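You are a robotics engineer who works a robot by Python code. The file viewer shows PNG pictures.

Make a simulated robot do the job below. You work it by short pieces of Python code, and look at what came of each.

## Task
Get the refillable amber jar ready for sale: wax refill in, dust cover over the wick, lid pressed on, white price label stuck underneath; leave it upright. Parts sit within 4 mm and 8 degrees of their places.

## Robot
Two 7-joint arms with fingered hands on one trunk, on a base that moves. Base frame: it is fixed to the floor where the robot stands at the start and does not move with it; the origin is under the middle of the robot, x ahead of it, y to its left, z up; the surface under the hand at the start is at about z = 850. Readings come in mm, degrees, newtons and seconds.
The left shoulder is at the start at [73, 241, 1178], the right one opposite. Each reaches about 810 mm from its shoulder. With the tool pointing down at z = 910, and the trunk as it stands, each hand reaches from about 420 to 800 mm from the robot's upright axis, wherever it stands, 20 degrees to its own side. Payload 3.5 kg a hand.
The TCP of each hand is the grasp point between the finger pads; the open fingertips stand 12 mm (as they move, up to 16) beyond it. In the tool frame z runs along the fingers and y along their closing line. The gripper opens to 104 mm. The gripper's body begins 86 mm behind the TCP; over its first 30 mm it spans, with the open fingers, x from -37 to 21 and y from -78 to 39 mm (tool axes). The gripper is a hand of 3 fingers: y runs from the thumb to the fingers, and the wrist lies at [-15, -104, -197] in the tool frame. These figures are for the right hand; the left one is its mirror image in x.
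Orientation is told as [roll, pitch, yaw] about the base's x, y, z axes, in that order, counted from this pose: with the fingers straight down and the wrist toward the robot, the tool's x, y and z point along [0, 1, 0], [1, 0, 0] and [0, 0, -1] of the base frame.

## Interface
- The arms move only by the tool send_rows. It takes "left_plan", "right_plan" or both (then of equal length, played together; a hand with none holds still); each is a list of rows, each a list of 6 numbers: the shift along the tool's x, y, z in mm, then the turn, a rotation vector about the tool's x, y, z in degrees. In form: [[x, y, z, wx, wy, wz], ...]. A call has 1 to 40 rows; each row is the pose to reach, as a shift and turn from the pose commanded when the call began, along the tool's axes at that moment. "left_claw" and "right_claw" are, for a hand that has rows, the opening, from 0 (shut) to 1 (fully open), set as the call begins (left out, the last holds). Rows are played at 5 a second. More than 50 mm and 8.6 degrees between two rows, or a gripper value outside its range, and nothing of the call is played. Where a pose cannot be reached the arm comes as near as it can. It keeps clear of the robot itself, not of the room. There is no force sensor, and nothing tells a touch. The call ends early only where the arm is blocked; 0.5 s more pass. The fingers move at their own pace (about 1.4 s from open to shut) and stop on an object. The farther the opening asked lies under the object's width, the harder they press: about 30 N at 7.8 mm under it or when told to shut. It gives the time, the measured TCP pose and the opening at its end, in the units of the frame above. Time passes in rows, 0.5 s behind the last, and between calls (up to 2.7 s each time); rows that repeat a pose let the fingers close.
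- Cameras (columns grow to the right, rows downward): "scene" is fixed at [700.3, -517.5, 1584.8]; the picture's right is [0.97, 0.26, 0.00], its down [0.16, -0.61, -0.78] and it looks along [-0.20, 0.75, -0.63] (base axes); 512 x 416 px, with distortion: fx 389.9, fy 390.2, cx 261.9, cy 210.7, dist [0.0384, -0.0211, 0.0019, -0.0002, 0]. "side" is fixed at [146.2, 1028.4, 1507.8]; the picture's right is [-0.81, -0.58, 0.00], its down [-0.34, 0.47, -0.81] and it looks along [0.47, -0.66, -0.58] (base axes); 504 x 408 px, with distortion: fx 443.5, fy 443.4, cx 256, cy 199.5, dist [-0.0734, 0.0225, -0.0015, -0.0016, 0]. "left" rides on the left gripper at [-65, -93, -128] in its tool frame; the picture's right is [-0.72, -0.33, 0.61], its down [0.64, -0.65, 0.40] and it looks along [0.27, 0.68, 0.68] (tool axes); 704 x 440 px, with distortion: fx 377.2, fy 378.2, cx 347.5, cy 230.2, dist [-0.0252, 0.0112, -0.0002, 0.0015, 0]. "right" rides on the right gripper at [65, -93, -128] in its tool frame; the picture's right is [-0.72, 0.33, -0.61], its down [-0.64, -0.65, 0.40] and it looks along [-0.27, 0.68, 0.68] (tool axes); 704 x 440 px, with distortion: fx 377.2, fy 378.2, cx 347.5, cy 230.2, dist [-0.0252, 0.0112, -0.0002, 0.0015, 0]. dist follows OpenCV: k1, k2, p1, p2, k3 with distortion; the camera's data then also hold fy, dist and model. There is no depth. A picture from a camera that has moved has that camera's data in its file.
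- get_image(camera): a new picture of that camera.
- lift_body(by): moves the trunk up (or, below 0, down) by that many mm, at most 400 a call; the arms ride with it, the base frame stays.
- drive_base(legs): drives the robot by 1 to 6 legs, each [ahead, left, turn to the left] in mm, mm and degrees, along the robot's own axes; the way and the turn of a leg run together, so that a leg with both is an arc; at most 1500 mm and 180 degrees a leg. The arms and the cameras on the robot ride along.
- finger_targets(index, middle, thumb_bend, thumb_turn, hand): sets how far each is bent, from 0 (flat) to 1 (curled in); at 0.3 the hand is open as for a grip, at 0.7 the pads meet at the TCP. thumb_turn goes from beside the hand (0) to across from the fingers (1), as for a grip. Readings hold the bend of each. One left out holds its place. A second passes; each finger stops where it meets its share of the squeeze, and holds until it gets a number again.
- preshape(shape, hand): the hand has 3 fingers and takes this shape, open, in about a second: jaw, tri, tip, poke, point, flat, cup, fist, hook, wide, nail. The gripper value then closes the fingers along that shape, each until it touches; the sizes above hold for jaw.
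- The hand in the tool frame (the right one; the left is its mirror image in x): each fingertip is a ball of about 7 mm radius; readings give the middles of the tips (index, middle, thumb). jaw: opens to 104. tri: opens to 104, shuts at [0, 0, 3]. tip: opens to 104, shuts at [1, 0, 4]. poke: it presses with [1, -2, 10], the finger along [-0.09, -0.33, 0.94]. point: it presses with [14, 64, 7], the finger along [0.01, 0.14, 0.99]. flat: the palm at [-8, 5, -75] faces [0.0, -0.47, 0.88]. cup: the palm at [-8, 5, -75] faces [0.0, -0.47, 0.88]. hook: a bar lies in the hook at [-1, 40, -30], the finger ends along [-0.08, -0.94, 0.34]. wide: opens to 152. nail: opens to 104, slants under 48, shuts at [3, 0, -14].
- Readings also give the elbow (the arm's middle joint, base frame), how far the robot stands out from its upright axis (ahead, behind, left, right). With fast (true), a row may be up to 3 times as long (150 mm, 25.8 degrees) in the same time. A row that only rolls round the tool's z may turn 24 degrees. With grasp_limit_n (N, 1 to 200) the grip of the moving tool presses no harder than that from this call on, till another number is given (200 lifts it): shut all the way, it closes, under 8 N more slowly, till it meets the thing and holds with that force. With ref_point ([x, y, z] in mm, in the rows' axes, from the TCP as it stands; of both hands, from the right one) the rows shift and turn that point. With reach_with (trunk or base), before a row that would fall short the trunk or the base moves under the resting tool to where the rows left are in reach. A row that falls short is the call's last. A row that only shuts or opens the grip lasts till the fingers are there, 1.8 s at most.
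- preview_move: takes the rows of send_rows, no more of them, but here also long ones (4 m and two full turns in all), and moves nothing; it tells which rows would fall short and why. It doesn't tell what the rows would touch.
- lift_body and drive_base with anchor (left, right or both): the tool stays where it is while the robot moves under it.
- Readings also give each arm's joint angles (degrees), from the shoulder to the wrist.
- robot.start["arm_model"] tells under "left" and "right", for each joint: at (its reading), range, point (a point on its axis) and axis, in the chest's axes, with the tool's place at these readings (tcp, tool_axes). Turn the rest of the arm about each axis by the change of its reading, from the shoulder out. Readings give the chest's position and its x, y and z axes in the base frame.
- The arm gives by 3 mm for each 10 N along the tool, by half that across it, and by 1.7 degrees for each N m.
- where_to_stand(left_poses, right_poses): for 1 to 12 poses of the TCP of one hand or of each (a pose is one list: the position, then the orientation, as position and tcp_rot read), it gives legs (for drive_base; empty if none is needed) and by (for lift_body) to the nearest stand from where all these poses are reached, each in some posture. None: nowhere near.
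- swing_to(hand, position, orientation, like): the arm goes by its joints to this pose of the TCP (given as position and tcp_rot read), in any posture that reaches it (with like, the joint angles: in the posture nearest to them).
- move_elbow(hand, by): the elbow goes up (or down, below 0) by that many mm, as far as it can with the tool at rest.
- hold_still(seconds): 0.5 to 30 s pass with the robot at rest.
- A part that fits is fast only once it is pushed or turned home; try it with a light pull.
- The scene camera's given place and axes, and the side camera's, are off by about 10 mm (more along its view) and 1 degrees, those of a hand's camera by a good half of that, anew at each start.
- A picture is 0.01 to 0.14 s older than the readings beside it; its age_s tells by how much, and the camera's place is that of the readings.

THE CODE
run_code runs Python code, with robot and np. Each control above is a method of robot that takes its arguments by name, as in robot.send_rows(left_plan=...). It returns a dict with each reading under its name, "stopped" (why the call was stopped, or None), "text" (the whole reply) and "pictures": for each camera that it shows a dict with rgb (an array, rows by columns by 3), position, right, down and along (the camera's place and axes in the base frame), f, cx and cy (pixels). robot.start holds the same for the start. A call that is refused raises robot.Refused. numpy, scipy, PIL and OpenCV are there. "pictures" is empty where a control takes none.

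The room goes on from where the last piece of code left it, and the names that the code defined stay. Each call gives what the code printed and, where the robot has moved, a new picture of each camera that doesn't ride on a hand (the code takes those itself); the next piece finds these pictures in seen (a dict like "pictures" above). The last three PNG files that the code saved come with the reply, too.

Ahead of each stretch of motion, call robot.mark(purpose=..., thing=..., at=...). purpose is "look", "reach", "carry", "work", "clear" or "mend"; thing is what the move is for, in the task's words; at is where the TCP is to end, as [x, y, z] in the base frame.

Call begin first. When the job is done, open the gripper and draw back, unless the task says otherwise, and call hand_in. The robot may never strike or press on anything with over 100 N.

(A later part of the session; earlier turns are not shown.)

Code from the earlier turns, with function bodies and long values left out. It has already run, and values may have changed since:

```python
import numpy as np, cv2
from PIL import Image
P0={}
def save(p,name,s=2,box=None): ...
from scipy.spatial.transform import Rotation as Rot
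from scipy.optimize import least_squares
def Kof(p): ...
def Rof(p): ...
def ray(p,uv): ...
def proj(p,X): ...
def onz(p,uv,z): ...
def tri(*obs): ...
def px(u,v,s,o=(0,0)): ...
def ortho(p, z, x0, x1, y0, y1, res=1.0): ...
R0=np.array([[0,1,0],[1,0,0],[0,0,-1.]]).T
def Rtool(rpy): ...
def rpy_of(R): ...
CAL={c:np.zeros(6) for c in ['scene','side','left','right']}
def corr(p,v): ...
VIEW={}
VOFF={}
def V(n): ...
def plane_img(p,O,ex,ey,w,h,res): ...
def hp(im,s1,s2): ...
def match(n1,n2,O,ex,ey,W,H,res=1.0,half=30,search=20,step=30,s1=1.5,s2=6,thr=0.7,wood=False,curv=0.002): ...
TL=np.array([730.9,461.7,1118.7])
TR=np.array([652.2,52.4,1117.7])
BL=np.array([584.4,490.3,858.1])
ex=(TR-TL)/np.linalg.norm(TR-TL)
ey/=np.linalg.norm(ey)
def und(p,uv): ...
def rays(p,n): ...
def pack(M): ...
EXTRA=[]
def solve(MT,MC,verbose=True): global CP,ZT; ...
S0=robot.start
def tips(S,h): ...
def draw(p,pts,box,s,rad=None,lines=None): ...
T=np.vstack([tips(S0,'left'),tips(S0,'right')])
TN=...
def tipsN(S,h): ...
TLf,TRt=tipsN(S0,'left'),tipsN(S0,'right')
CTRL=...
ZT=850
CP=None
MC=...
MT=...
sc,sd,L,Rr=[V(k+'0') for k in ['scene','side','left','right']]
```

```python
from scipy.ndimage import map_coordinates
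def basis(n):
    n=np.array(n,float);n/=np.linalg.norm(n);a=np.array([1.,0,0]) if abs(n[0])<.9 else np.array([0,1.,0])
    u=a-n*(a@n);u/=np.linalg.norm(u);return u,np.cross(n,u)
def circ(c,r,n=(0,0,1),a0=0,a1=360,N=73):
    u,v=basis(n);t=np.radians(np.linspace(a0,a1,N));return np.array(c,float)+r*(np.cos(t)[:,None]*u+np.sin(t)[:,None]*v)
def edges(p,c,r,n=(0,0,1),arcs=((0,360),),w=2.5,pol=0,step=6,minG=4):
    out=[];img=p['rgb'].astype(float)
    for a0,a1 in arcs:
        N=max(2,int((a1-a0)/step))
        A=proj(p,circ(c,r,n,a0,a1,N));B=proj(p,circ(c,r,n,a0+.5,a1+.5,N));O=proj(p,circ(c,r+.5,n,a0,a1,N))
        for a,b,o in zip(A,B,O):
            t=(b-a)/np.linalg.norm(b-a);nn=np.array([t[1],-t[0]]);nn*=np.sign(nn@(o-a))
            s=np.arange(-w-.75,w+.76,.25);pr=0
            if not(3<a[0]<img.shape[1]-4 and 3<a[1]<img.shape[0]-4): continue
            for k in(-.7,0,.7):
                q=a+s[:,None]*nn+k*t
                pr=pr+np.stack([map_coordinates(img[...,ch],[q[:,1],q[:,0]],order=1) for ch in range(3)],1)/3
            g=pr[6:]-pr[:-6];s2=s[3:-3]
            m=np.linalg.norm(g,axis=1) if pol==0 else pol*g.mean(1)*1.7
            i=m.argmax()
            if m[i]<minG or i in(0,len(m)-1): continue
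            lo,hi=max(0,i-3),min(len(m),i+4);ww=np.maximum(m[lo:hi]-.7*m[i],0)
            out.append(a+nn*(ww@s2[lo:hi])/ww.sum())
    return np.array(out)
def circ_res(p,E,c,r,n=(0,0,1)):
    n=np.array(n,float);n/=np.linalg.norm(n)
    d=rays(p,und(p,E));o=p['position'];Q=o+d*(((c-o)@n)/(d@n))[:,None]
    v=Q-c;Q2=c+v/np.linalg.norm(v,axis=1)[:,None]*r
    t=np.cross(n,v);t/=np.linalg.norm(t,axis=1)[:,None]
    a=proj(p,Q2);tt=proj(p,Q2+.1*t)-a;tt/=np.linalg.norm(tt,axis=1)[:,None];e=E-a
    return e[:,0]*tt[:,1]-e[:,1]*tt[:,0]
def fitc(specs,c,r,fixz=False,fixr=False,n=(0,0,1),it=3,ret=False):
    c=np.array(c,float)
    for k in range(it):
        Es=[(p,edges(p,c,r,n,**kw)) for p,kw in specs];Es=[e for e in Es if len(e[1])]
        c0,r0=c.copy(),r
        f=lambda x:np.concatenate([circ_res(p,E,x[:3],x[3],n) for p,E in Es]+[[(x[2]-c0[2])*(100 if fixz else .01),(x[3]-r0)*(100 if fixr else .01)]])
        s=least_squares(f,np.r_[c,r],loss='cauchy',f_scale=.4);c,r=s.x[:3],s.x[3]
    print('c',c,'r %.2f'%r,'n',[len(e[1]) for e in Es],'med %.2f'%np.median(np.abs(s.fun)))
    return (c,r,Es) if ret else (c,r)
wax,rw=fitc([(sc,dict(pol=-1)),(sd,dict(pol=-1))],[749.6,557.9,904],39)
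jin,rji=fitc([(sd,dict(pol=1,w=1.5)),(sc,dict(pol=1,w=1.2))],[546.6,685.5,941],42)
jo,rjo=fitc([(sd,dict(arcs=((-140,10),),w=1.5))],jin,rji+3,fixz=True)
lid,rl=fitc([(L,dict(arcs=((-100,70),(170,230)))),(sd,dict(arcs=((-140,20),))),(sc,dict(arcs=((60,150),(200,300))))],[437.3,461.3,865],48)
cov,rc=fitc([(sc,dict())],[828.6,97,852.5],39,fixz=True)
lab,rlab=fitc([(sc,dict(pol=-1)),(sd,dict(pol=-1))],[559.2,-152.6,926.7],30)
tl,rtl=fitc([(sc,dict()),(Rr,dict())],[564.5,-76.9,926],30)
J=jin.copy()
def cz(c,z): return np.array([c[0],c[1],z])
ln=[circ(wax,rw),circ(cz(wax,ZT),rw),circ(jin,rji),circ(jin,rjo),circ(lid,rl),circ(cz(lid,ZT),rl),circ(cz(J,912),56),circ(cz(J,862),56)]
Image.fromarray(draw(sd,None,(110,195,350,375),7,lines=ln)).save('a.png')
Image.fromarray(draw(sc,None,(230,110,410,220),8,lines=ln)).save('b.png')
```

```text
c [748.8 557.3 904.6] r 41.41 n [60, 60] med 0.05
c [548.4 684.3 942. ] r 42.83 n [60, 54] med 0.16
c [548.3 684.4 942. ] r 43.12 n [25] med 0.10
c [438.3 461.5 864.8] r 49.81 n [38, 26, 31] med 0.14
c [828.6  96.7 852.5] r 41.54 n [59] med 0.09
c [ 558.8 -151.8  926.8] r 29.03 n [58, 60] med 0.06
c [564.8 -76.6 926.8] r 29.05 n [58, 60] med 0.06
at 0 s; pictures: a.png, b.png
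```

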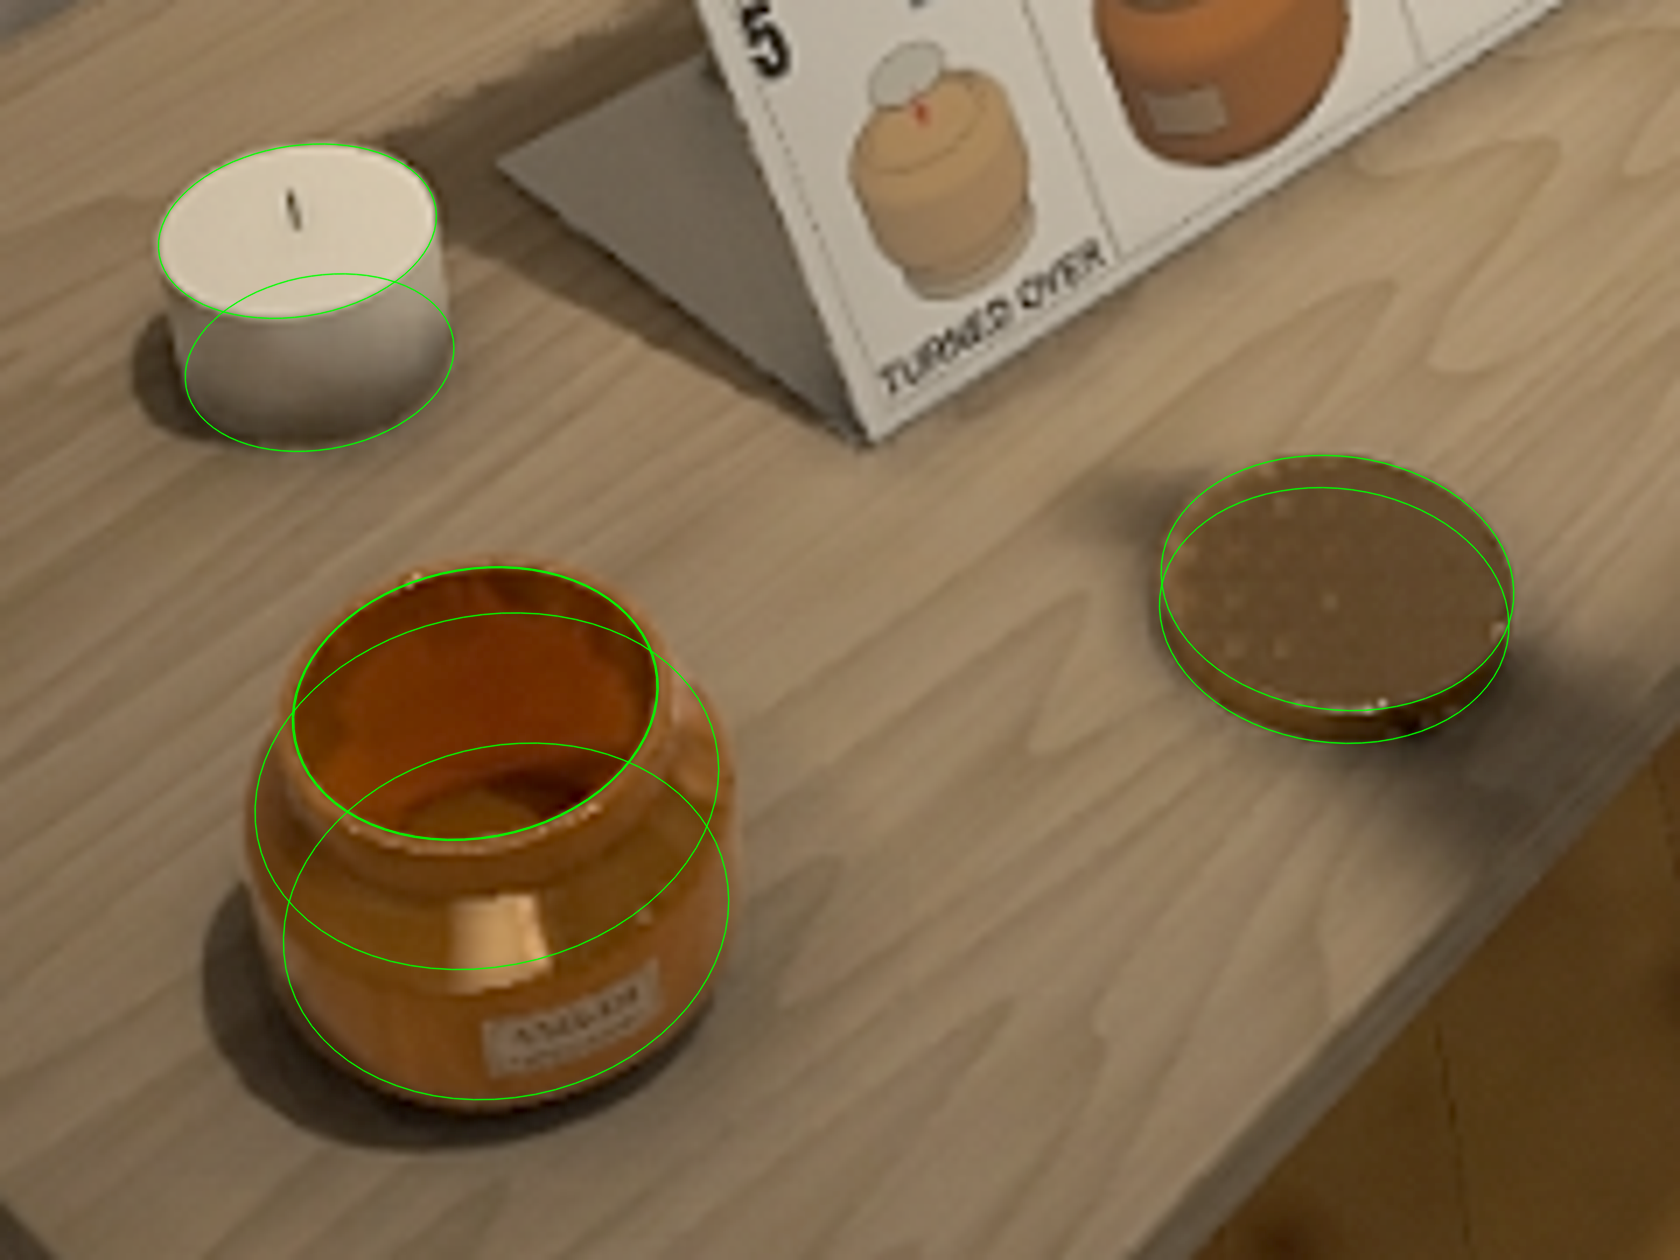

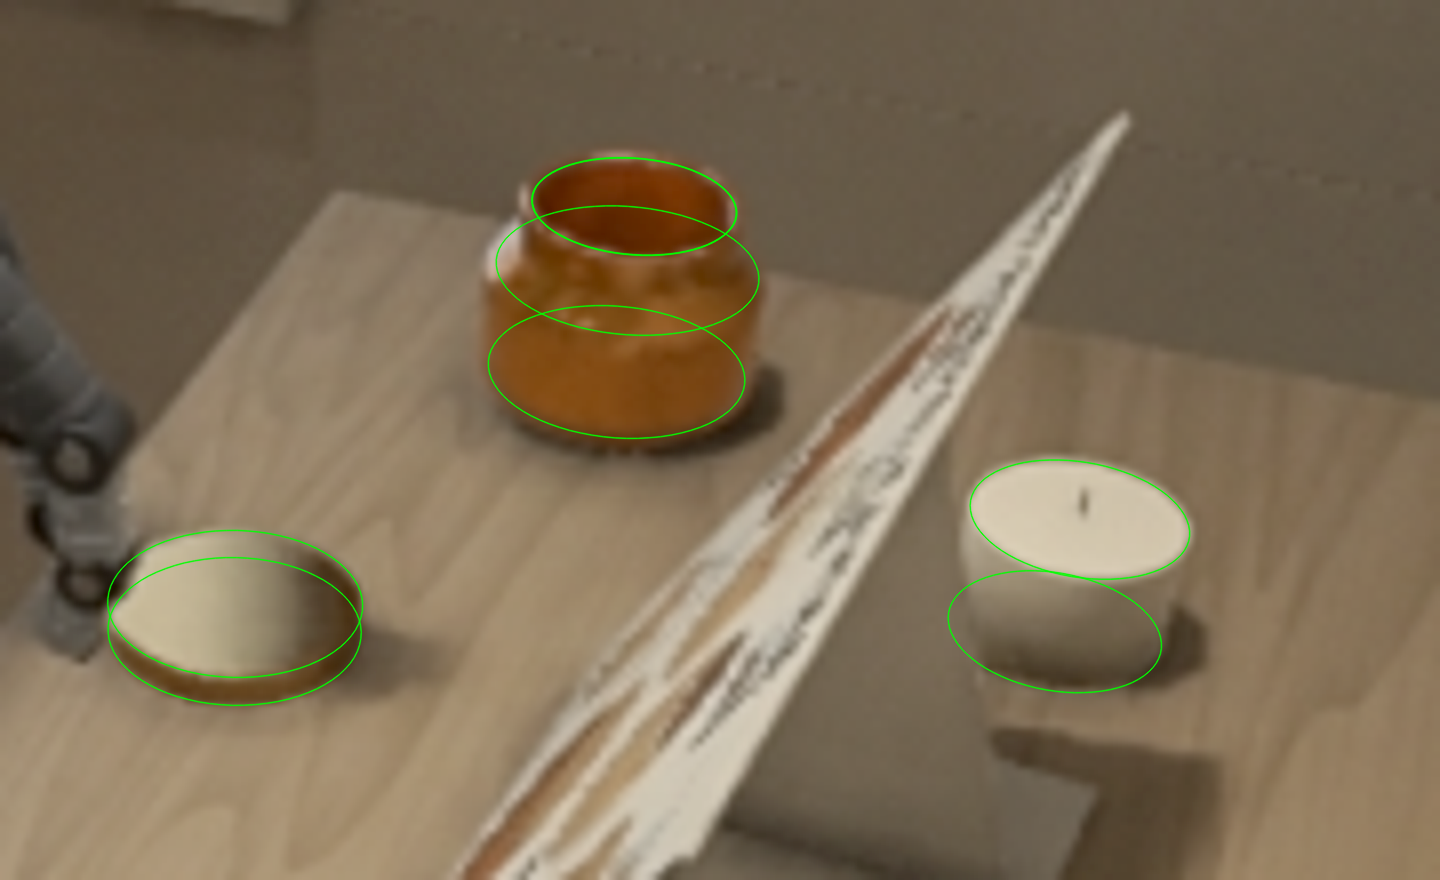

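```python
o=(200,280)
for nm,uv in dict(t1=(1382,190),t2=(1366,222),t3=(1400,282),t4=(1411,245),txa=(1485,155),txb=(1572,293),hole=(1460,238)).items():
    print(nm,onz(sc,px(*uv,8,o),ZT+1),onz(sc,px(*uv,8,o),ZT+14))
for nm,uv in dict(baseRR=(963,941),baseLR=(1100,626),triR=(982,855),triL=(1066,668)).items(): print(nm,onz(sc,px(*uv,3),ZT+3))
for nm,uv in dict(barR0=(195,788),barR1=(232,805),barL0=(448,250),barL1=(482,258),bxFR=(238,820),bxBR=(577,955),bxBL=(787,348)).items(): print(nm,onz(sc,px(*uv,8,o),925))
print('box BL',tri((sc,px(787,348,8,o)),(Rr,px(573,540,2))))
print('box FL bottom',onz(Rr,px(459,652,2),ZT))
for uv in [(817,402),(1305,495),(1290,1240),(175,1245),(500,820)]: print('table',onz(sc,px(*uv,3),ZT))
print('table RF',onz(sd,px(1410,432,3),ZT))
def ony(p,uv,y):
    o_,d=ray(p,uv);return o_+d*(y-o_[1])/d[1]
for uv in [(345,600),(340,720),(280,850),(200,920),(260,890),(395,940)]: print('chest',ony(sc,px(*uv,3),0),ony(sc,px(*uv,3),80))
print('jar label',[ (lambda o_,d:o_+d*min(np.roots([d[:2]@d[:2],2*d[:2]@(o_[:2]-J[:2]),(o_[:2]-J[:2])@(o_[:2]-J[:2])-60**2]))-cz(J,0))(*ray(sd,px(*uv,8,(110,195)))) for uv in [(555,1200),(752,1125)]])
Image.fromarray(draw(sc,None,(355,285,410,335),20)).save('a.png')
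# card panels
cimg,_=plane_img(L,TL+CP[2]*np.cross(ex,ey),ex,ey,1000,1000,0.31);Image.fromarray(cimg).save('b.png')
cimg,_=plane_img(Rr,TL+CP[2]*np.cross(ex,ey)+190*ex,ex,ey,1100,900,0.21);Image.fromarray(cimg).save('c.png')
```

```text
t1 [806.7 106.7 852.5] [804.8  95.6 865.5]
t2 [803.   94.1 852.5] [801.1  83.2 865.5]
t3 [813.1  76.3 852.5] [811.   65.7 865.5]
t4 [815.4  89.8 852.5] [813.4  79.  865.5]
txa [834.4 127.9 852.5] [831.9 116.4 865.5]
txb [858.6  86.4 852.5] [855.7  75.6 865.5]
hole [828.5  96.2 852.5] [826.1  85.3 865.5]
baseRR [698.6  44.3 854.5]
baseLR [770.8 453.5 854.5]
triR [700.6 129.3 854.5]
triL [744.3 378.9 854.5]
barR0 [ 560.7 -187.7  925. ]
barR1 [ 569.5 -189.   925. ]
barL0 [573.7 -40.9 925. ]
barL1 [582.5 -40.8 925. ]
bxFR [ 571.8 -191.7  925. ]
bxBR [ 647.4 -199.   925. ]
bxBL [660.2 -44.9 925. ]
box BL (array([659.7, -44.5, 923.8]), [0.5, 0.5])
box FL bottom [585.  -38.6 851.5]
table [387.8 824.4 851.5]
table [981.5 776.4 851.5]
table [ 917.4 -108.1  851.5]
table [ 290.2 -291.6  851.5]
table [321.4  56.9 851.5]
table RF [ 308.7 -352.   851.5]
chest [ 278.1    0.  1105.7] [ 210.8   80.  1032.4]
chest [247.1  -0.  992.6] [174.9  80.  901.3]
chest [152.4   0.  823.8] [ 65.1  80.  705.7]
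chest [ 34.7  -0.  691.2] [-71.3  80.  552. ]
chest [115.8   0.  761. ] [ 22.7  80.  632.9]
chest [237.6   0.  737.8] [163.9  80.  606. ]
jar label [array([-39.1,  45.5, 886.8]), array([-59.5,   7.8, 887.4])]
at 0 s; pictures: a.png, b.png, c.png
```

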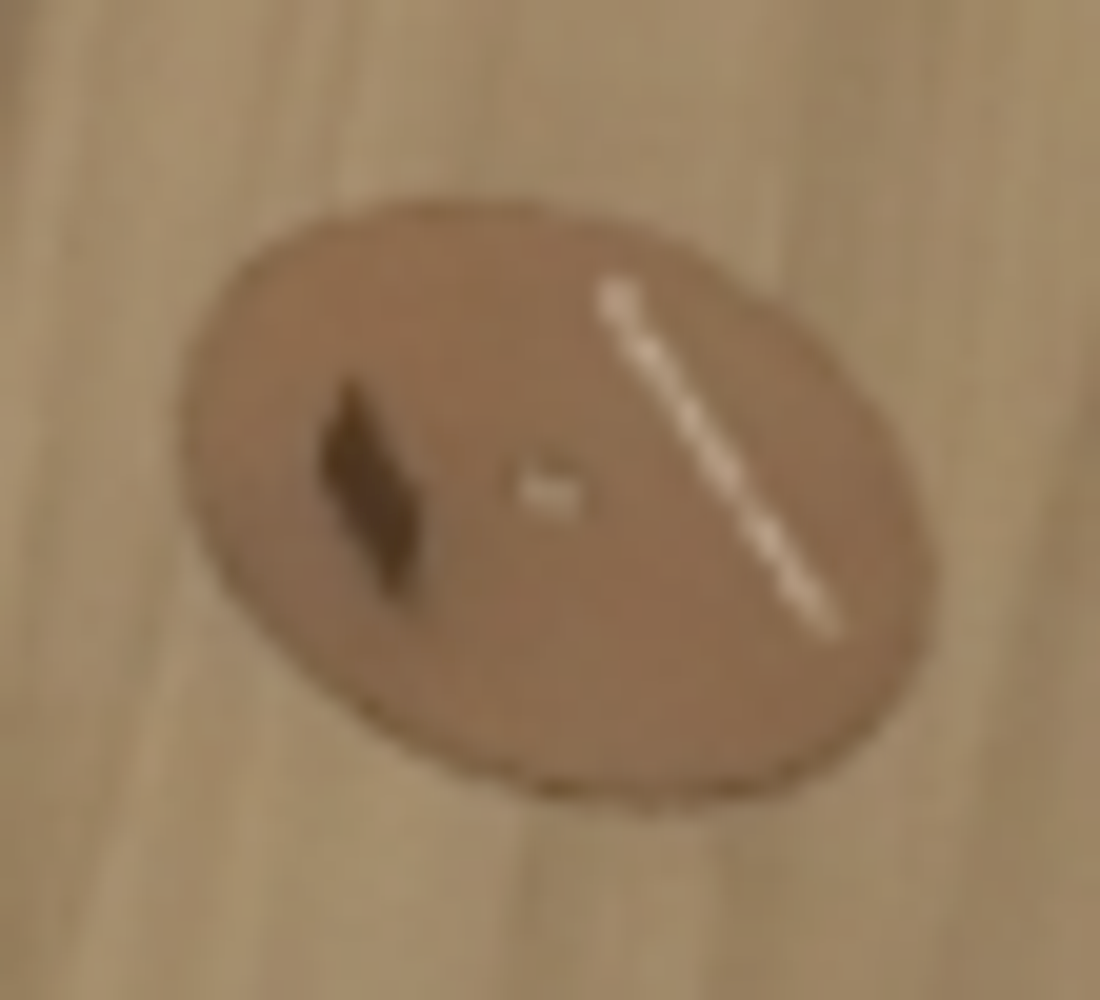

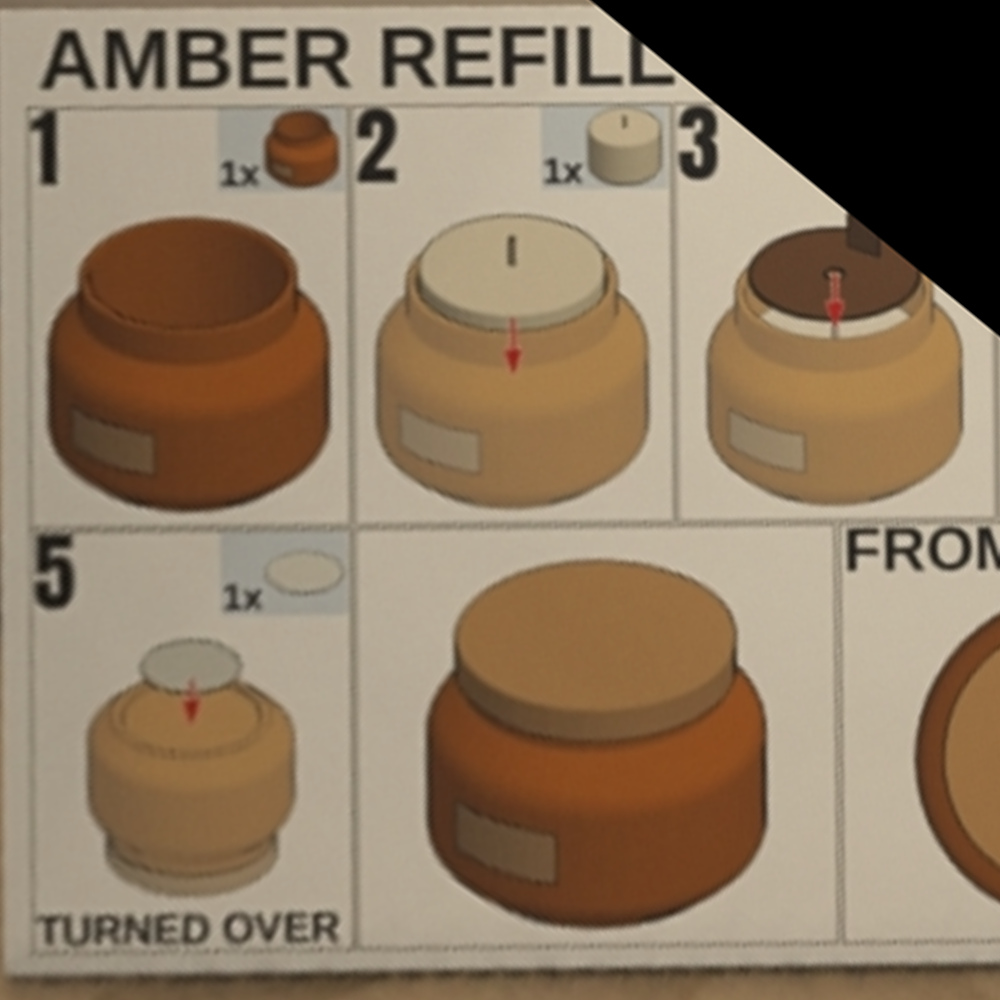

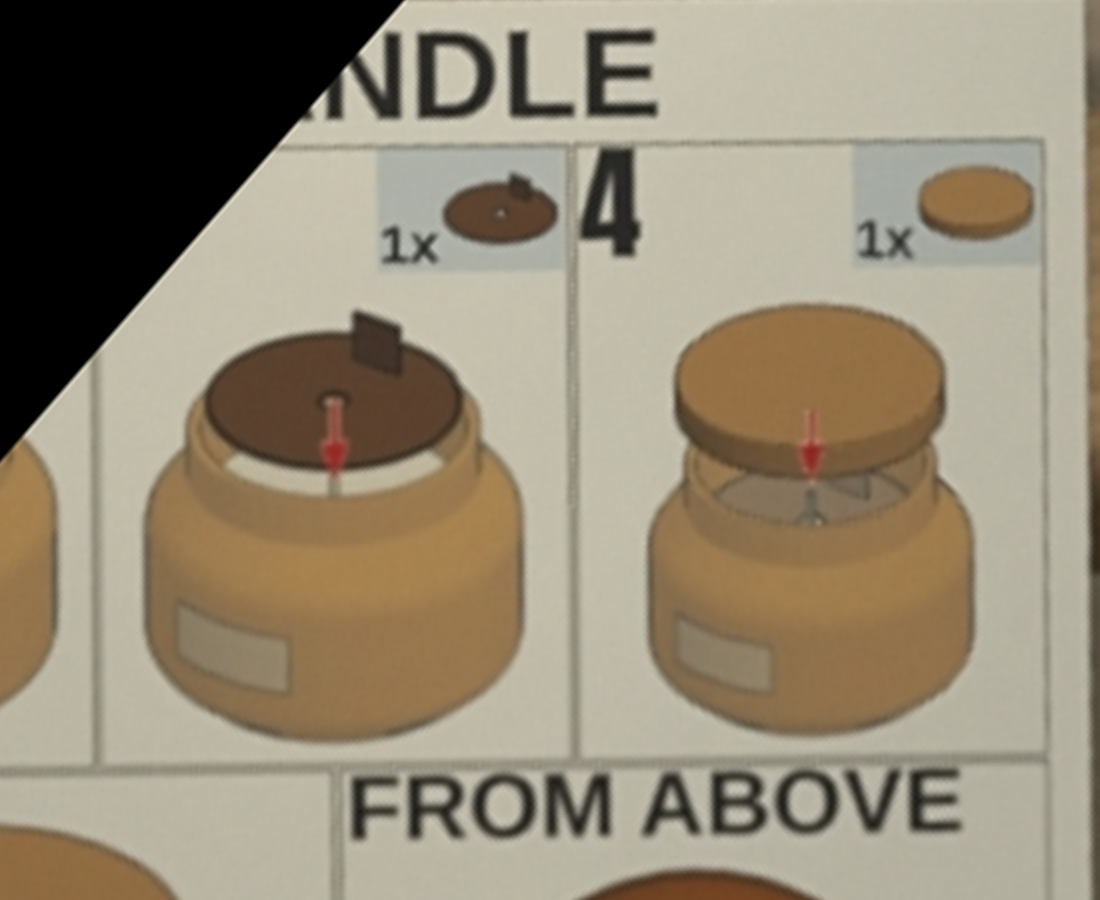

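```python
AM=robot.start['arm_model']
def rot(a,deg):
    a=np.array(a,float);a=a/np.linalg.norm(a);t=np.radians(deg);K=np.array([[0,-a[2],a[1]],[a[2],0,-a[0]],[-a[1],a[0],0]])
    return np.eye(3)+np.sin(t)*K+(1-np.cos(t))*K@K
def fk(h,q,ch):
    m=AM[h];R=ch[1].copy();t=ch[0].copy();pts=[];ax=[]
    for i in range(7):
        p=np.array(m['point'][i]);pts.append(R@p+t);ax.append(R@np.array(m['axis'][i]))
        Ri=rot(m['axis'][i],q[i]-m['at'][i]);t=t+R@(p-Ri@p);R=R@Ri
    return R@np.array(m['tcp'])+t,R@np.array(m['tool_axes']).T,np.array(pts),np.array(ax)
def chest(S): return np.array(S['chest position'],float),np.array(S['chest axes'],float).T
CH0=chest(S0)
def chest_at(x,y,hd,dz=0):
    Rz=rot([0,0,1],hd);return Rz@CH0[0]+np.array([x,y,dz]),Rz@CH0[1]
def ik(h,P,R,ch,q0,it=60,center=0.0):
    q=np.array(q0,float);rg=np.array(AM[h]['range']);mid=rg.mean(1);hw=(rg[:,1]-rg[:,0])/2
    for k in range(it):
        p,Rc,pts,ax=fk(h,q,ch)
        e=np.r_[P-p,200*Rot.from_matrix(R@Rc.T).as_rotvec()]
        Jm=np.vstack([np.cross(ax,p-pts).T,200*ax.T])
        Ji=Jm.T@np.linalg.inv(Jm@Jm.T+25*np.eye(6))
        dq=np.degrees(Ji@e)
        if center and k<it-5: dq+=(np.eye(7)-np.linalg.pinv(Jm)@Jm)@(-center*((q-mid)/hw)**3*100/hw)
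        elif np.linalg.norm(e)<.05: break
        dq*=min(1,15/max(1e-9,np.abs(dq).max()));q=np.clip(q+dq,rg[:,0]+1,rg[:,1]-1)
    p,Rc,pts,ax=fk(h,q,ch)
    return q,np.linalg.norm(np.r_[P-p,200*Rot.from_matrix(R@Rc.T).as_rotvec()]),pts
rng=np.random.default_rng(0)
def allik(h,P,R,ch,n=25):
    rg=np.array(AM[h]['range']);out=[]
    for k in range(n):
        q,e,pts=ik(h,np.array(P,float),R,ch,rng.uniform(rg[:,0],rg[:,1]),50)
        if e<1: out.append((q,pts))
    return out
def show(h,P,R,ch,n=25):
    for q,pts in sorted(allik(h,P,R,ch,n),key=lambda k:(np.sign(k[0][5]),k[1][3][2])): print('  q',np.round(q).astype(int),'elb',np.round(pts[3]).astype(int),'wr',np.round(pts[5]).astype(int))
def rowof(P0_,R0_,P,R): return list(R0_.T@(np.array(P)-P0_))+list(Rot.from_matrix(R0_.T@R).as_rotvec(degrees=True))
print('cover');show('right',[808,85,864],Rtool([0,0,30]),chest_at(90,0,25))
print(robot.where_to_stand(right_poses=[[808,85,864,0,0,30]])['text'])
print(robot.where_to_stand(left_poses=[[749,557,900,0,0,-30],[548,684,950,0,0,0],[438,461,862,0,0,-20]],right_poses=[[536,664,930,0,0,60]])['text'])
r=robot.preview_move(right_plan=[rowof(np.array(S0['right_position']),Rtool(S0['right_tcp_rot']),[700,-100,1000],Rtool([0,0,30]))]);print(r)
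```

```text
cover
  q [ 55   2  -1  63   6 -73  -5] elb [479 -95 993] wr [ 725   20 1061]
  q [ 69  27 -55  63  43 -60  25] elb [ 535 -185 1054] wr [ 725   20 1061]
  q [106 -21 135  63 -79 -33 -65] elb [ 481   17 1198] wr [ 725   20 1061]
  q [  58   14  -23   63 -158   70 -171] elb [ 503 -142 1006] wr [ 725   20 1061]
  q [  58   14  -23   63 -158   70 -171] elb [ 503 -142 1006] wr [ 725   20 1061]
  q [  71   28  -60   63 -135   59 -153] elb [ 538 -189 1063] wr [ 725   20 1061]
  q [  98   29 -116   63 -106   36 -135] elb [ 561 -182 1164] wr [ 725   20 1061]
  q [ 110   19 -146   63  -83   21 -133] elb [ 555 -142 1215] wr [ 725   20 1061]
  q [110 -17 146  63  93  26 114] elb [ 492    2 1215] wr [ 725   20 1061]
legs: [[225.0, 150.0, 0.0]]
by: 0.0
legs: [[75.0, 525.0, 0.0]]
by: -200.0
{'stopped': None, 'text': 'every row is in reach\nright fingertips at the last pose, as now bent (base frame): [[747.0, -66.0, 996.0], [756.0, -81.0, 995.0], [648.0, -130.0, 997.0]]', 'every row is in reach': '', 'right fingertips at the last pose, as now bent (base frame)': [[747.0, -66.0, 996.0], [756.0, -81.0, 995.0], [648.0, -130.0, 997.0]], 'pictures': {}}
at 0 s; pictures: scene, side
```

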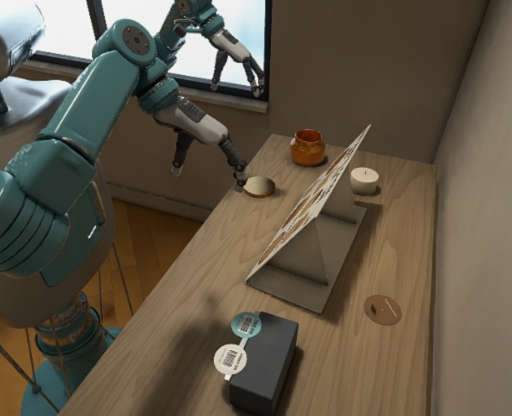

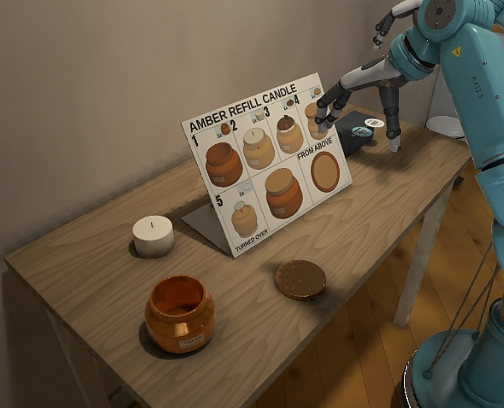

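```python
def Raxes(z,y):
    z=np.array(z,float);z/=np.linalg.norm(z);y=np.array(y,float);y-=z*(y@z);y/=np.linalg.norm(y);return np.array([np.cross(y,z),y,z]).T
def dirv(az,el=0): return np.array([np.cos(np.radians(az))*np.cos(np.radians(el)),np.sin(np.radians(az))*np.cos(np.radians(el)),np.sin(np.radians(el))])
ch2=chest_at(110,450,0)
print('cover in jar');show('right',[536,664,930],Rtool([0,0,60]),ch2,15)
print('wax');show('left',[749,557,900],Rtool([0,0,-30]),ch2,15)
print('wax in jar');show('left',[548,684,950],Rtool([0,0,-30]),ch2,15)
print('lid L');show('left',[438,461,862],Rtool([0,0,-60]),ch2,15)
print('lid R');show('right',[438,461,862],Rtool([0,0,60]),ch2,15)
print('label');show('right',[537,-150,927],Raxes(dirv(-20),[0,0,-1]),ch2,25)
print('jar side');show('left',[548,684,890],Raxes(dirv(-30,-30),dirv(60)),ch2,25)
```

```text
cover in jar
wax
  q [ 53 -13   4  75   4 -86 -27] elb [409 626 987] wr [ 666  622 1097]
  q [ 101   26 -111   75   80  -37   28] elb [ 466  799 1182] wr [ 666  622 1097]
  q [ 114   18 -136   75  100  -21   28] elb [ 471  765 1238] wr [ 666  622 1097]
  q [  55    4  -19   75 -155   82  171] elb [420 702 990] wr [ 666  622 1097]
  q [  66   20  -49   75 -133   69 -171] elb [ 439  775 1039] wr [ 666  622 1097]
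  q [ 113   19 -133   75  -84   24 -151] elb [ 470  771 1231] wr [ 666  622 1097]
wax in jar
  q [  28   30   -3  132   48 -104    4] elb [298 842 942] wr [ 465  749 1147]
  q [ 37  57 -24 132  59 -80  21] elb [ 289  938 1039] wr [ 465  749 1147]
  q [ 140   63 -146  132   62  -36   49] elb [ 310  953 1260] wr [ 465  749 1147]
  q [ 140   63 -146  132   62  -36   49] elb [ 310  953 1260] wr [ 465  749 1147]
  q [  92   73  -89  132 -116   55 -144] elb [ 296  971 1165] wr [ 465  749 1147]
  q [ -33  122   25  132 -120   30 -125] elb [ 316  939 1290] wr [ 465  749 1147]
lid L
  q [   6   -8  -28  134   12 -104  -28] elb [198 636 881] wr [ 399  559 1059]
  q [   2  -18  -23  134    5 -106  -40] elb [176 588 893] wr [ 399  559 1059]
  q [ 28  20 -49 134  30 -90   8] elb [300 775 912] wr [ 399  559 1059]
  q [  10   -1  -31  134 -163  102  160] elb [215 668 878] wr [ 399  559 1059]
  q [  16    8  -37  134 -157   98  171] elb [246 714 883] wr [ 399  559 1059]
  q [  16    8  -37  134 -157   98  171] elb [246 714 883] wr [ 399  559 1059]
  q [  58   34  -78  134 -143   72 -146] elb [ 389  834 1009] wr [ 399  559 1059]
  q [  70   35  -90  134 -143   66 -137] elb [ 415  838 1051] wr [ 399  559 1059]
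  q [ 111   20 -131  134 -155   43  -93] elb [ 471  774 1223] wr [ 399  559 1059]
lid R
  q [ 18   6 -41 132  21 -98  -6] elb [256 198 884] wr [ 399  363 1059]
  q [ 30  17 -52 132  28 -91   9] elb [309 144 910] wr [ 399  363 1059]
  q [ 53  28 -74 132  35 -77  31] elb [385  94 984] wr [ 399  363 1059]
  q [  85   28 -105  132   36  -59   57] elb [ 453   92 1106] wr [ 399  363 1059]
  q [  14    1  -37  132 -163  100  167] elb [235 224 880] wr [ 399  363 1059]
  q [  17    4  -40  132 -161   99  171] elb [248 207 882] wr [ 399  363 1059]
  q [  90   27 -110  132 -145   56 -118] elb [ 460   99 1127] wr [ 399  363 1059]
label
  q [ 21   6  62 115  26 -85 143] elb [259 153 891] wr [ 357  -68 1031]
  q [  4  17  51 115  35 -75 161] elb [181 102 895] wr [ 357  -68 1031]
  q [ 33   0  71 115  19 -91 130] elb [317 180 908] wr [ 357  -68 1031]
  q [ 38  -1  74 115  15 -92 124] elb [339 188 920] wr [ 357  -68 1031]
  q [ -19   38   41  115   41  -55 -171] elb [ 96  11 967] wr [ 357  -68 1031]
  q [ 63  -4  94 115  -2 -96  98] elb [ 429  200 1001] wr [ 357  -68 1031]
  q [ -55   63   44  115   30  -33 -129] elb [  87  -69 1107] wr [ 357  -68 1031]
  q [ 121  115 -134  115   27  -31 -124] elb [  91  -73 1119] wr [ 357  -68 1031]
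  q [ 14 109 -57 115 -23 -29 -44] elb [ 192  -83 1257] wr [ 357  -68 1031]
  q [  5 112 -52 115 -26 -31 -36] elb [ 206  -79 1267] wr [ 357  -68 1031]
  q [  31    1   69  115 -160   90  -48] elb [307 176 904] wr [ 357  -68 1031]
  q [ 156  138 -140  115 -139   51   14] elb [ 88  -4 986] wr [ 357  -68 1031]
  q [ -29   46   39  115 -140   47   21] elb [  82  -22 1011] wr [ 357  -68 1031]
  q [ 112   17  129  115  147   77 -136] elb [ 462  101 1228] wr [ 357  -68 1031]
  q [ 26 107 -66 115 163  28 127] elb [ 175  -86 1243] wr [ 357  -68 1031]
  q [ 138   39  140  115  139   56 -166] elb [ 368    4 1302] wr [ 357  -68 1031]
  q [ -38  137  -39  115  139   52 -171] elb [ 348  -11 1305] wr [ 357  -68 1031]
jar side
  q [-18   8  -6 139 -21 -50  97] elb [ 77 729 897] wr [341 683 976]
  q [-13  28 -17 139 -29 -60 122] elb [108 827 918] wr [341 683 976]
  q [  80   57 -128  139  -22  -96 -171] elb [ 352  931 1104] wr [341 683 976]
  q [  5  53 -43 139 149  75 -30] elb [193 920 981] wr [341 683 976]
  q [  93   49 -144  139  163  100   20] elb [ 391  907 1136] wr [341 683 976]
at 0 s; pictures: none, as the robot has not moved
```

```python
for uv in [(330,593),(610,670),(450,625)]: print('wall foot',onz(sc,px(*uv,3),0))
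print('leg RF',onz(sd,px(1205,980,3),0))
qR0=np.array(S0['right_joint angles']);qL0=np.array(S0['left_joint angles'])
def margin(h,q):
    rg=np.array(AM[h]['range']);return np.minimum(q-rg[:,0],rg[:,1]-q).min()
QR=np.array([90,20,-110,90,-110,50,-130.]);QL=np.array([70,40,-60,100,70,-60,20.])
for st in [(110,500,0),(110,560,0),(110,620,0),(110,450,15),(110,520,10),(110,520,20),(110,580,10),(90,580,10),(130,560,5)]:
    ch=chest_at(*st);s=[]
    for h,P,R,q0 in [('right',[536,664,930],Rtool([0,0,60]),QR),('right',[548,661,930],Rtool([0,0,90]),QR),('right',[536,664,1000],Rtool([0,0,60]),QR),('left',[749,557,900],Rtool([0,0,-30]),QL),('left',[749,557,1000],Rtool([0,0,-30]),QL),('left',[548,684,950],Rtool([0,0,-30]),QL),('left',[548,684,890],Raxes(dirv(-45,-30),dirv(45)),[20,50,-40,120,-30,-70,150])]:
        q,e,pts=ik(h,np.array(P,float),R,ch,q0,60,center=3);s.append('%4.0f/%3.0f'%(e,margin(h,q)))
    print(st,s)
```

```text
wall foot [-781.3 1219.5    0. ]
wall foot [-101.1 1156.2    0. ]
wall foot [-480.2 1194.2    0. ]
leg RF [ 331.5 -299.2    0. ]
(110, 500, 0) ['   0/ 22', '  83/  1', '   0/ 23', '   0/ 42', '   0/ 43', '   0/ 11', '   0/  6']
(110, 560, 0) ['   0/ 34', '  83/  1', '   0/ 34', '   0/ 32', '   0/ 33', '   0/ 12', '   0/  7']
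(110, 620, 0) ['   0/ 31', '  93/  1', '   0/ 30', '   0/ 21', '   0/ 22', '   0/ 16', '   0/ 12']
(110, 450, 15) ['   0/ 32', '  23/  1', '   0/ 33', '   0/ 20', '   0/ 21', '   0/ 27', '   0/ 16']
(110, 520, 10) ['   0/ 36', '  41/  1', '   0/ 35', '   0/ 20', '   0/ 21', '   0/ 21', '   0/ 13']
(110, 520, 20) ['   0/ 25', '   3/  1', '   0/ 24', ' 142/  1', ' 145/  1', '   0/ 31', '   0/ 20']
(110, 580, 10) ['   0/ 26', '  49/  1', '   0/ 25', '   0/  8', '   0/  9', '   0/ 23', '   0/ 16']
(90, 580, 10) ['   0/ 30', '  69/  1', '   0/ 29', '  59/  1', '  39/  1', '   0/ 28', '   0/ 19']
(130, 560, 5) ['   0/ 30', '  44/  1', '   0/ 30', '   0/ 27', '   0/ 27', '   0/ 12', '   0/  8']
at 0 s; pictures: none, as the robot has not moved
```

```python
from scipy.spatial import cKDTree
from scipy.interpolate import PchipInterpolator
ST=dict(S0);CMD={}
def meas(h): return np.array(ST[h+'_position'],float),Rtool(ST[h+'_tcp_rot'])
def sync(hs=('left','right')):
    for h in hs: CMD[h]=meas(h)
sync()
def upd(r,hs=('left','right'),quiet=False):
    ST.update({k:v for k,v in r.items() if k!='pictures'})
    if quiet: return r
    print('t',r.get('time_s'),'stopped',r['stopped'],'base',r.get('robot x, y, heading'),'chest',r.get('chest position'))
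    for h in hs: print(' ',h,r[h+'_position'],r[h+'_tcp_rot'],'w',r[h+'_grip_width'],'tips',r[h+'_fingertips'],'q',r[h+'_joint angles'],'elb',r[h+'_elbow'])
    return r
def path(start,wps,v=40,w=7,ease=True,n=None):
    Ps=[np.array(start[0],float)]+[np.array(p,float) for p,R in wps];Rs=[start[1]]+[R for p,R in wps]
    Q=[Rot.from_matrix(R).as_quat() for R in Rs]
    for i in range(1,len(Q)):
        if Q[i]@Q[i-1]<0: Q[i]=-Q[i]
    seg=[max(np.linalg.norm(Ps[i+1]-Ps[i])/v,np.degrees(Rot.from_matrix(Rs[i].T@Rs[i+1]).magnitude())/w,1e-3) for i in range(len(wps))]
    s=np.r_[0,np.cumsum(seg)];fp=PchipInterpolator(s,np.array(Ps));fq=PchipInterpolator(s,np.array(Q))
    u=np.linspace(0,s[-1],600);Pd=fp(u);Rd=Rot.from_quat(fq(u))
    c=np.r_[0,np.cumsum(np.maximum(np.linalg.norm(np.diff(Pd,axis=0),axis=1)/v,np.degrees((Rd[:-1].inv()*Rd[1:]).magnitude())/w)+1e-9)]
    N=n or int(np.ceil(c[-1]+(1.2 if ease else 0)-1e-6));N=max(N,1)
    wt=np.ones(N)
    if ease and N>=3: wt[0]=.55;wt[-1]=.35;wt[-2]=.9
    uu=np.interp(np.cumsum(wt)/wt.sum()*c[-1],c,u)
    return [(fp(k),Rot.from_quat(fq(k)).as_matrix()) for k in uu]
def rows(h,poses): return [[float(k) for k in rowof(*CMD[h],P,R)] for P,R in poses]
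def send(left=None,right=None,lc=None,rc=None,**kw):
    a={};hs=[]
    if left and right:
        N=max(len(left),len(right));left=left+[left[-1]]*(N-len(left));right=right+[right[-1]]*(N-len(right))
    for h,pl,c in(('left',left,lc),('right',right,rc)):
        if pl:
            a[h+'_plan']=rows(h,pl);hs.append(h)
            if c is not None:a[h+'_claw']=float(c)
    r=robot.send_rows(**a,**kw);upd(r,hs)
    for h,pl in(('left',left),('right',right)):
        if pl:
            CMD[h]=pl[-1];P,R=meas(h)
            print('  err',h,P-pl[-1][0],np.round(Rot.from_matrix(R@pl[-1][1].T).as_rotvec(degrees=True),2))
    if r['stopped']: print(r['text']);sync(hs)
    return r
def prev(left=None,right=None):
    a={h+'_plan':rows(h,pl) for h,pl in(('left',left),('right',right)) if pl};print(robot.preview_move(**a)['text'])
def quad(a,b,c,d,s=8):
    a,b,c,d=[np.array(k,float) for k in(a,b,c,d)]
    U,W=np.meshgrid(np.linspace(0,1,int(np.linalg.norm(b-a)/s)+2),np.linspace(0,1,int(np.linalg.norm(d-a)/s)+2));U=U.ravel()[:,None];W=W.ravel()[:,None]
    return (a*(1-U)+b*U)*(1-W)+(d*(1-U)+c*U)*W
cTL,cTR,cBL,cBR=[730.7,462.1,1116],[658.2,51.4,1116],[584.7,486.9,853],[511.3,78.9,853]
OB={'card':np.vstack([quad(cTL,cTR,cBR,cBL),quad(cBL,cBR,[698.6,44.3,855],[770.8,453.5,855]),quad([526,160,853],[700.6,129.3,853],[668,135,1110],[668,135,1110]),quad([570,410,853],[744.3,379,853],[712,385,1110],[712,385,1110])]),
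 'disp':np.vstack([quad([563,-190,925],[647,-199,925],[660,-44,925],[575,-38,925]),quad([572,-191,925],[585,-38,925],[585,-38,852],[572,-191,852])]),
 'table':quad([388,824,ZT],[982,776,ZT],[895,-400,ZT],[285,-355,ZT],15),
 'wall':quad([990,900,800],[890,-400,800],[890,-400,1500],[990,900,1500],25),
 'lwall':quad([-300,1140,800],[900,1030,800],[900,1030,1500],[-300,1140,1500],25),
 'jar':np.vstack([circ(cz(J,z),r) for z,r in[(865,60),(885,60),(905,60),(925,50),(942,48)]])}
OT={k:cKDTree(v) for k,v in OB.items()}
def spheres(h,P,R,pts):
    m=1 if h=='right' else -1;T=lambda v:P+R@(np.array(v,float)*[m,1,1]);out={}
    ln=lambda a,b,r,n=8:[(a+(b-a)*t,r) for t in np.linspace(0,1,n)]
    out['upper']=ln(pts[1],pts[3],58);out['fore']=ln(pts[3],pts[5],50);out['wrist']=ln(T([-15,-104,-197]),T([-15,-70,-152]),50,3)
    out['palm']=ln(T([-10,-55,-130]),T([-8,12,-88]),30,4);out['cam']=[(T([65,-93,-128]),25),(T([45,-95,-150]),22)]
    out['fing']=ln(T([-3,25,-70]),T([-3,45,-25]),20,3)+ln(T([0,-55,-100]),T([0,-35,-20]),13,4)
    return out
def check(h,poses,ch=None,q0=None,center=2,skip=(),every=1,quiet=False):
    ch=ch or chest(ST);q=np.array(ST[h+'_joint angles'] if q0 is None else q0,float)
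    for i,(P,R) in enumerate(poses):
        q,e,pts=ik(h,P,R,ch,q,12 if center else 30,center=center);best=(1e9,)
        for part,sp in spheres(h,P,R,pts).items():
            C=np.array([s[0] for s in sp]);rr=np.array([s[1] for s in sp])
            for k,t in OT.items():
                if k in skip or(part,k)in skip: continue
                d=(t.query(C)[0]-rr).min()
                if d<best[0]:best=(round(float(d)),part,k)
        if not quiet and(i%every==0 or i==len(poses)-1):print(i,np.round(P),'e%.0f'%e,np.round(q).astype(int),'m%.0f'%margin(h,q),'elb',np.round(pts[3]),best)
    return q
st1=(100,0,20);ch1=chest_at(*st1);Rz=rot([0,0,1],20)
s=(Rz@CMD['right'][0]+[100,0,0],Rz@CMD['right'][1])
Rc=Rtool([0,0,30])
pl=path(s,[([660,-10,1165],Rtool([0,0,27])),([770,-35,1020],Rc),([812,30,925],Rc),([815,70,900],Rc)])
check('right',pl+[(np.array([808,85,866.]),Rc)],ch1,skip=[('fing','table')])
```

```text
0 [ 552.  147. 1195.] e0 [ 118   15  -71   99 -105  106 -102] m9 elb [ 529. -154. 1288.] (112, 'fing', 'card')
1 [ 568.  111. 1194.] e0 [ 119   23  -72  104 -102  103 -105] m12 elb [ 534. -195. 1288.] (99, 'fing', 'card')
2 [ 586.   77. 1190.] e0 [ 119   30  -73  107 -101  100 -109] m15 elb [ 534. -235. 1283.] (86, 'fing', 'card')
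3 [ 606.   43. 1185.] e0 [ 119   37  -74  109 -100   97 -115] m18 elb [ 530. -271. 1274.] (75, 'fing', 'card')
4 [ 629.   13. 1177.] e0 [ 118   44  -75  109 -100   94 -121] m21 elb [ 524. -302. 1263.] (70, 'fing', 'card')
5 [ 659.   -9. 1166.] e0 [ 116   48  -76  107 -100   90 -129] m25 elb [ 520. -321. 1251.] (76, 'fing', 'card')
6 [ 688.  -20. 1143.] e0 [ 113   50  -78  103 -102   85 -134] m30 elb [ 519. -329. 1238.] (83, 'fing', 'card')
7 [ 712.  -26. 1113.] e0 [ 109   51  -79  101 -104   79 -138] m34 elb [ 520. -333. 1223.] (86, 'fing', 'card')
8 [ 734.  -31. 1081.] e0 [ 106   51  -81   98 -106   74 -141] m31 elb [ 522. -334. 1209.] (98, 'fing', 'card')
9 [ 754.  -34. 1048.] e0 [ 102   51  -83   94 -108   69 -144] m28 elb [ 524. -332. 1196.] (73, 'cam', 'card')
10 [ 773.  -35. 1014.] e0 [  99   50  -84   90 -109   64 -146] m26 elb [ 527. -325. 1182.] (55, 'cam', 'card')
11 [790. -21. 981.] e0 [  96   46  -86   84 -111   60 -147] m25 elb [ 535. -306. 1170.] (41, 'cam', 'card')
12 [804.   2. 953.] e0 [  94   40  -87   77 -112   56 -148] m24 elb [ 543. -280. 1158.] (36, 'cam', 'card')
13 [812.  29. 926.] e0 [  92   34  -89   70 -114   53 -147] m25 elb [ 549. -249. 1147.] (43, 'cam', 'card')
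14 [815.  58. 906.] e0 [  90   28  -90   63 -114   51 -147] m25 elb [ 551. -218. 1138.] (45, 'cam', 'card')
15 [815.  70. 900.] e0 [  90   26  -91   61 -114   50 -147] m25 elb [ 551. -205. 1136.] (33, 'cam', 'card')
16 [808.  85. 866.] e0 [  87   23  -92   58 -117   47 -144] m28 elb [ 548. -190. 1120.] (15, 'cam', 'card')
at 0 s; pictures: none, as the robot has not moved
```

```python
a=onz(sc,px(806,795,3),855);b=onz(sc,px(982,855,3),855);print(a,b)
nn=np.cross(b-a,[0,0,1]);o_,d=ray(sc,px(945,665,3));ap=o_+d*((a-o_)@nn)/(d@nn);print(ap)
OB['card']=np.vstack([quad(cTL,cTR,cBR,cBL),quad(cBL,cBR,[698.6,44.3,855],[770.8,453.5,855]),quad(a,b,ap,ap),quad(a+[44,248,0],b+[44,248,0],ap+[44,248,0],ap+[44,248,0])]);OT['card']=cKDTree(OB['card'])
check('right',pl[-3:]+[(np.array([808,85,866.]),Rc)],ch1,q0=[92,34,-89,70,-114,53,-147],skip=[('fing','table')])
robot.mark(purpose='reach',thing='dust cover',at=[808,85,866])
r=upd(robot.drive_base(legs=[[100,0,20]]));print(r['text']);sync()
```

```text
[551.5 150.6 855. ] [700.6 128.9 855. ]
[ 651.1  136.1 1032.9]
0 [812.  29. 926.] e0 [  92   34  -89   70 -113   53 -147] m25 elb [ 549. -249. 1148.] (43, 'cam', 'card')
1 [815.  58. 906.] e0 [  91   28  -90   63 -114   50 -147] m25 elb [ 551. -218. 1139.] (45, 'fore', 'card')
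2 [815.  70. 900.] e0 [  90   26  -91   61 -114   50 -146] m26 elb [ 551. -205. 1137.] (39, 'fore', 'card')
3 [808.  85. 866.] e0 [  87   23  -93   58 -116   46 -144] m28 elb [ 548. -189. 1121.] (26, 'cam', 'card')
t 1.8 stopped None base [95.2, 18.1, 19.6] chest [148.4, 34.8, 1180.4]
  left [315.8, 542.0, 1180.0] [0.0, 0.0, 19.7] w 103.8 tips [[-5.9, 57.7, 3.1], [11.0, 59.5, 3.3], [0.2, -58.6, 1.5]] q [39.6, 88.5, 14.2, 118.8, 92.7, -98.0, 28.8] elb [5.7, 559.4, 1193.8]
  right [541.5, 180.3, 1194.1] [0.0, -0.1, 19.7] w 103.6 tips [[5.0, 58.6, 3.3], [-11.0, 58.7, 4.4], [-0.6, -59.4, 2.3]] q [116.6, 10.3, -68.8, 96.1, -107.6, 108.7, -100.6] elb [525.5, -112.7, 1284.3]
time_s: 1.8
left_position: [315.8, 542.0, 1180.0]
left_tcp_rot: [0.0, 0.0, 19.7]
left_grip_width: 103.8
left_shape: jaw
left_bend: [0.3, 0.3, 0.3, 0.97]
left_fingertips: [[-5.9, 57.7, 3.1], [11.0, 59.5, 3.3], [0.2, -58.6, 1.5]]
left_joint angles: [39.6, 88.5, 14.2, 118.8, 92.7, -98.0, 28.8]
left_elbow: [5.7, 559.4, 1193.8]
right_position: [541.5, 180.3, 1194.1]
right_tcp_rot: [0.0, -0.1, 19.7]
right_grip_width: 103.6
right_shape: jaw
right_bend: [0.3, 0.3, 0.3, 0.97]
right_fingertips: [[5.0, 58.6, 3.3], [-11.0, 58.7, 4.4], [-0.6, -59.4, 2.3]]
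right_joint angles: [116.6, 10.3, -68.8, 96.1, -107.6, 108.7, -100.6]
right_elbow: [525.5, -112.7, 1284.3]
trunk travel left (down, up): [-275.0, 479.0]
robot x, y, heading: [95.2, 18.1, 19.6]
stands out: [549.0, 240.0, 606.0, 330.0]
chest position: [148.4, 34.8, 1180.4]
chest axes: [[0.9308, 0.334, -0.1487], [-0.3378, 0.9412, 0.0], [0.1399, 0.0502, 0.9889]]
at 2 s; pictures: scene, side
```

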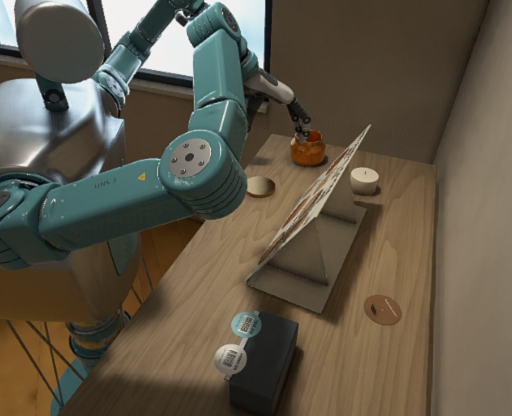

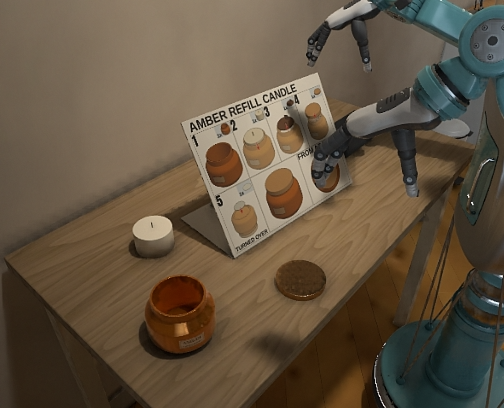

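```python
SS={}
def snap(tag,cams=('scene','side','left','right')):
    for c in cams:
        VIEW[c+str(tag)]=(c,robot.get_image(camera=c)['pictures'][c])
    SS[str(tag)]=dict(ST)
snap(1)
pl=path(CMD['right'],[([655,0,1165],Rtool([0,0,27])),([768,-32,1020],Rc),([810,35,930],Rc),([810,72,898],Rc)])
check('right',pl,every=3);prev(right=pl+[(np.array([808,85,866.]),Rc)])
r=upd(robot.preshape(shape='tip',hand='right'),['right']);print(r['right_bend'])
send(right=pl,rc=0.22);print(ST['right_bend'])
snap(2)
save(V('right2'),'a.png',2);save(V('scene2'),'b.png',4,(230,130,460,380))
```

```text
0 [ 550.  160. 1194.] e0 [ 118   15  -71   99 -105  106 -101] m9 elb [ 527. -140. 1287.] (114, 'fing', 'card')
3 [ 602.   56. 1184.] e0 [ 119   38  -74  110 -100   97 -115] m18 elb [ 526. -259. 1272.] (75, 'fing', 'card')
6 [ 683.  -12. 1143.] e0 [ 113   51  -77  104 -102   85 -135] m30 elb [ 513. -320. 1236.] (76, 'fing', 'card')
9 [ 751.  -31. 1049.] e0 [ 102   53  -82   95 -107   69 -145] m27 elb [ 516. -325. 1194.] (72, 'cam', 'card')
12 [804.   8. 957.] e0 [  94   41  -87   77 -111   57 -149] m23 elb [ 538. -270. 1159.] (31, 'cam', 'card')
15 [810.  72. 898.] e0 [  90   29  -90   64 -115   50 -146] m26 elb [ 548. -204. 1134.] (35, 'wrist', 'card')
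every row is in reach
right fingertips at the last pose, as now bent (base frame): [[854.0, 119.0, 863.0], [863.0, 105.0, 862.0], [756.0, 55.0, 864.0]]
t 2.7 stopped None base [95.5, 18.1, 19.7] chest [148.3, 34.7, 1180.4]
  right [541.3, 180.4, 1194.4] [-0.1, 0.1, 19.8] w 99.1 tips [[0.4, 57.8, 4.0], [-8.9, -3.4, -45.4], [-0.6, -59.4, 2.3]] q [116.7, 10.3, -68.8, 96.1, -107.6, 108.7, -100.6] elb [525.5, -112.7, 1284.3]
[0.31, 0.92, 0.3, 0.97]
t 6.3 stopped None base [95.5, 18.1, 19.7] chest [147.3, 34.9, 1181.3]
  right [809.1, 72.9, 899.0] [-0.1, 0.1, 30.0] w 21.3 tips [[0.4, 17.4, 4.1], [-9.2, -3.5, -47.1], [0.2, -20.2, 3.0]] q [87.4, 28.6, -85.7, 64.1, -117.4, 52.2, -147.5] elb [542.9, -204.1, 1126.3]
  err right [-0.9  0.9  1. ] [-0.1  0.   0. ]
[0.61, 0.93, 0.62, 1.0]
at 6 s; pictures: scene, side, a.png, b.png
```

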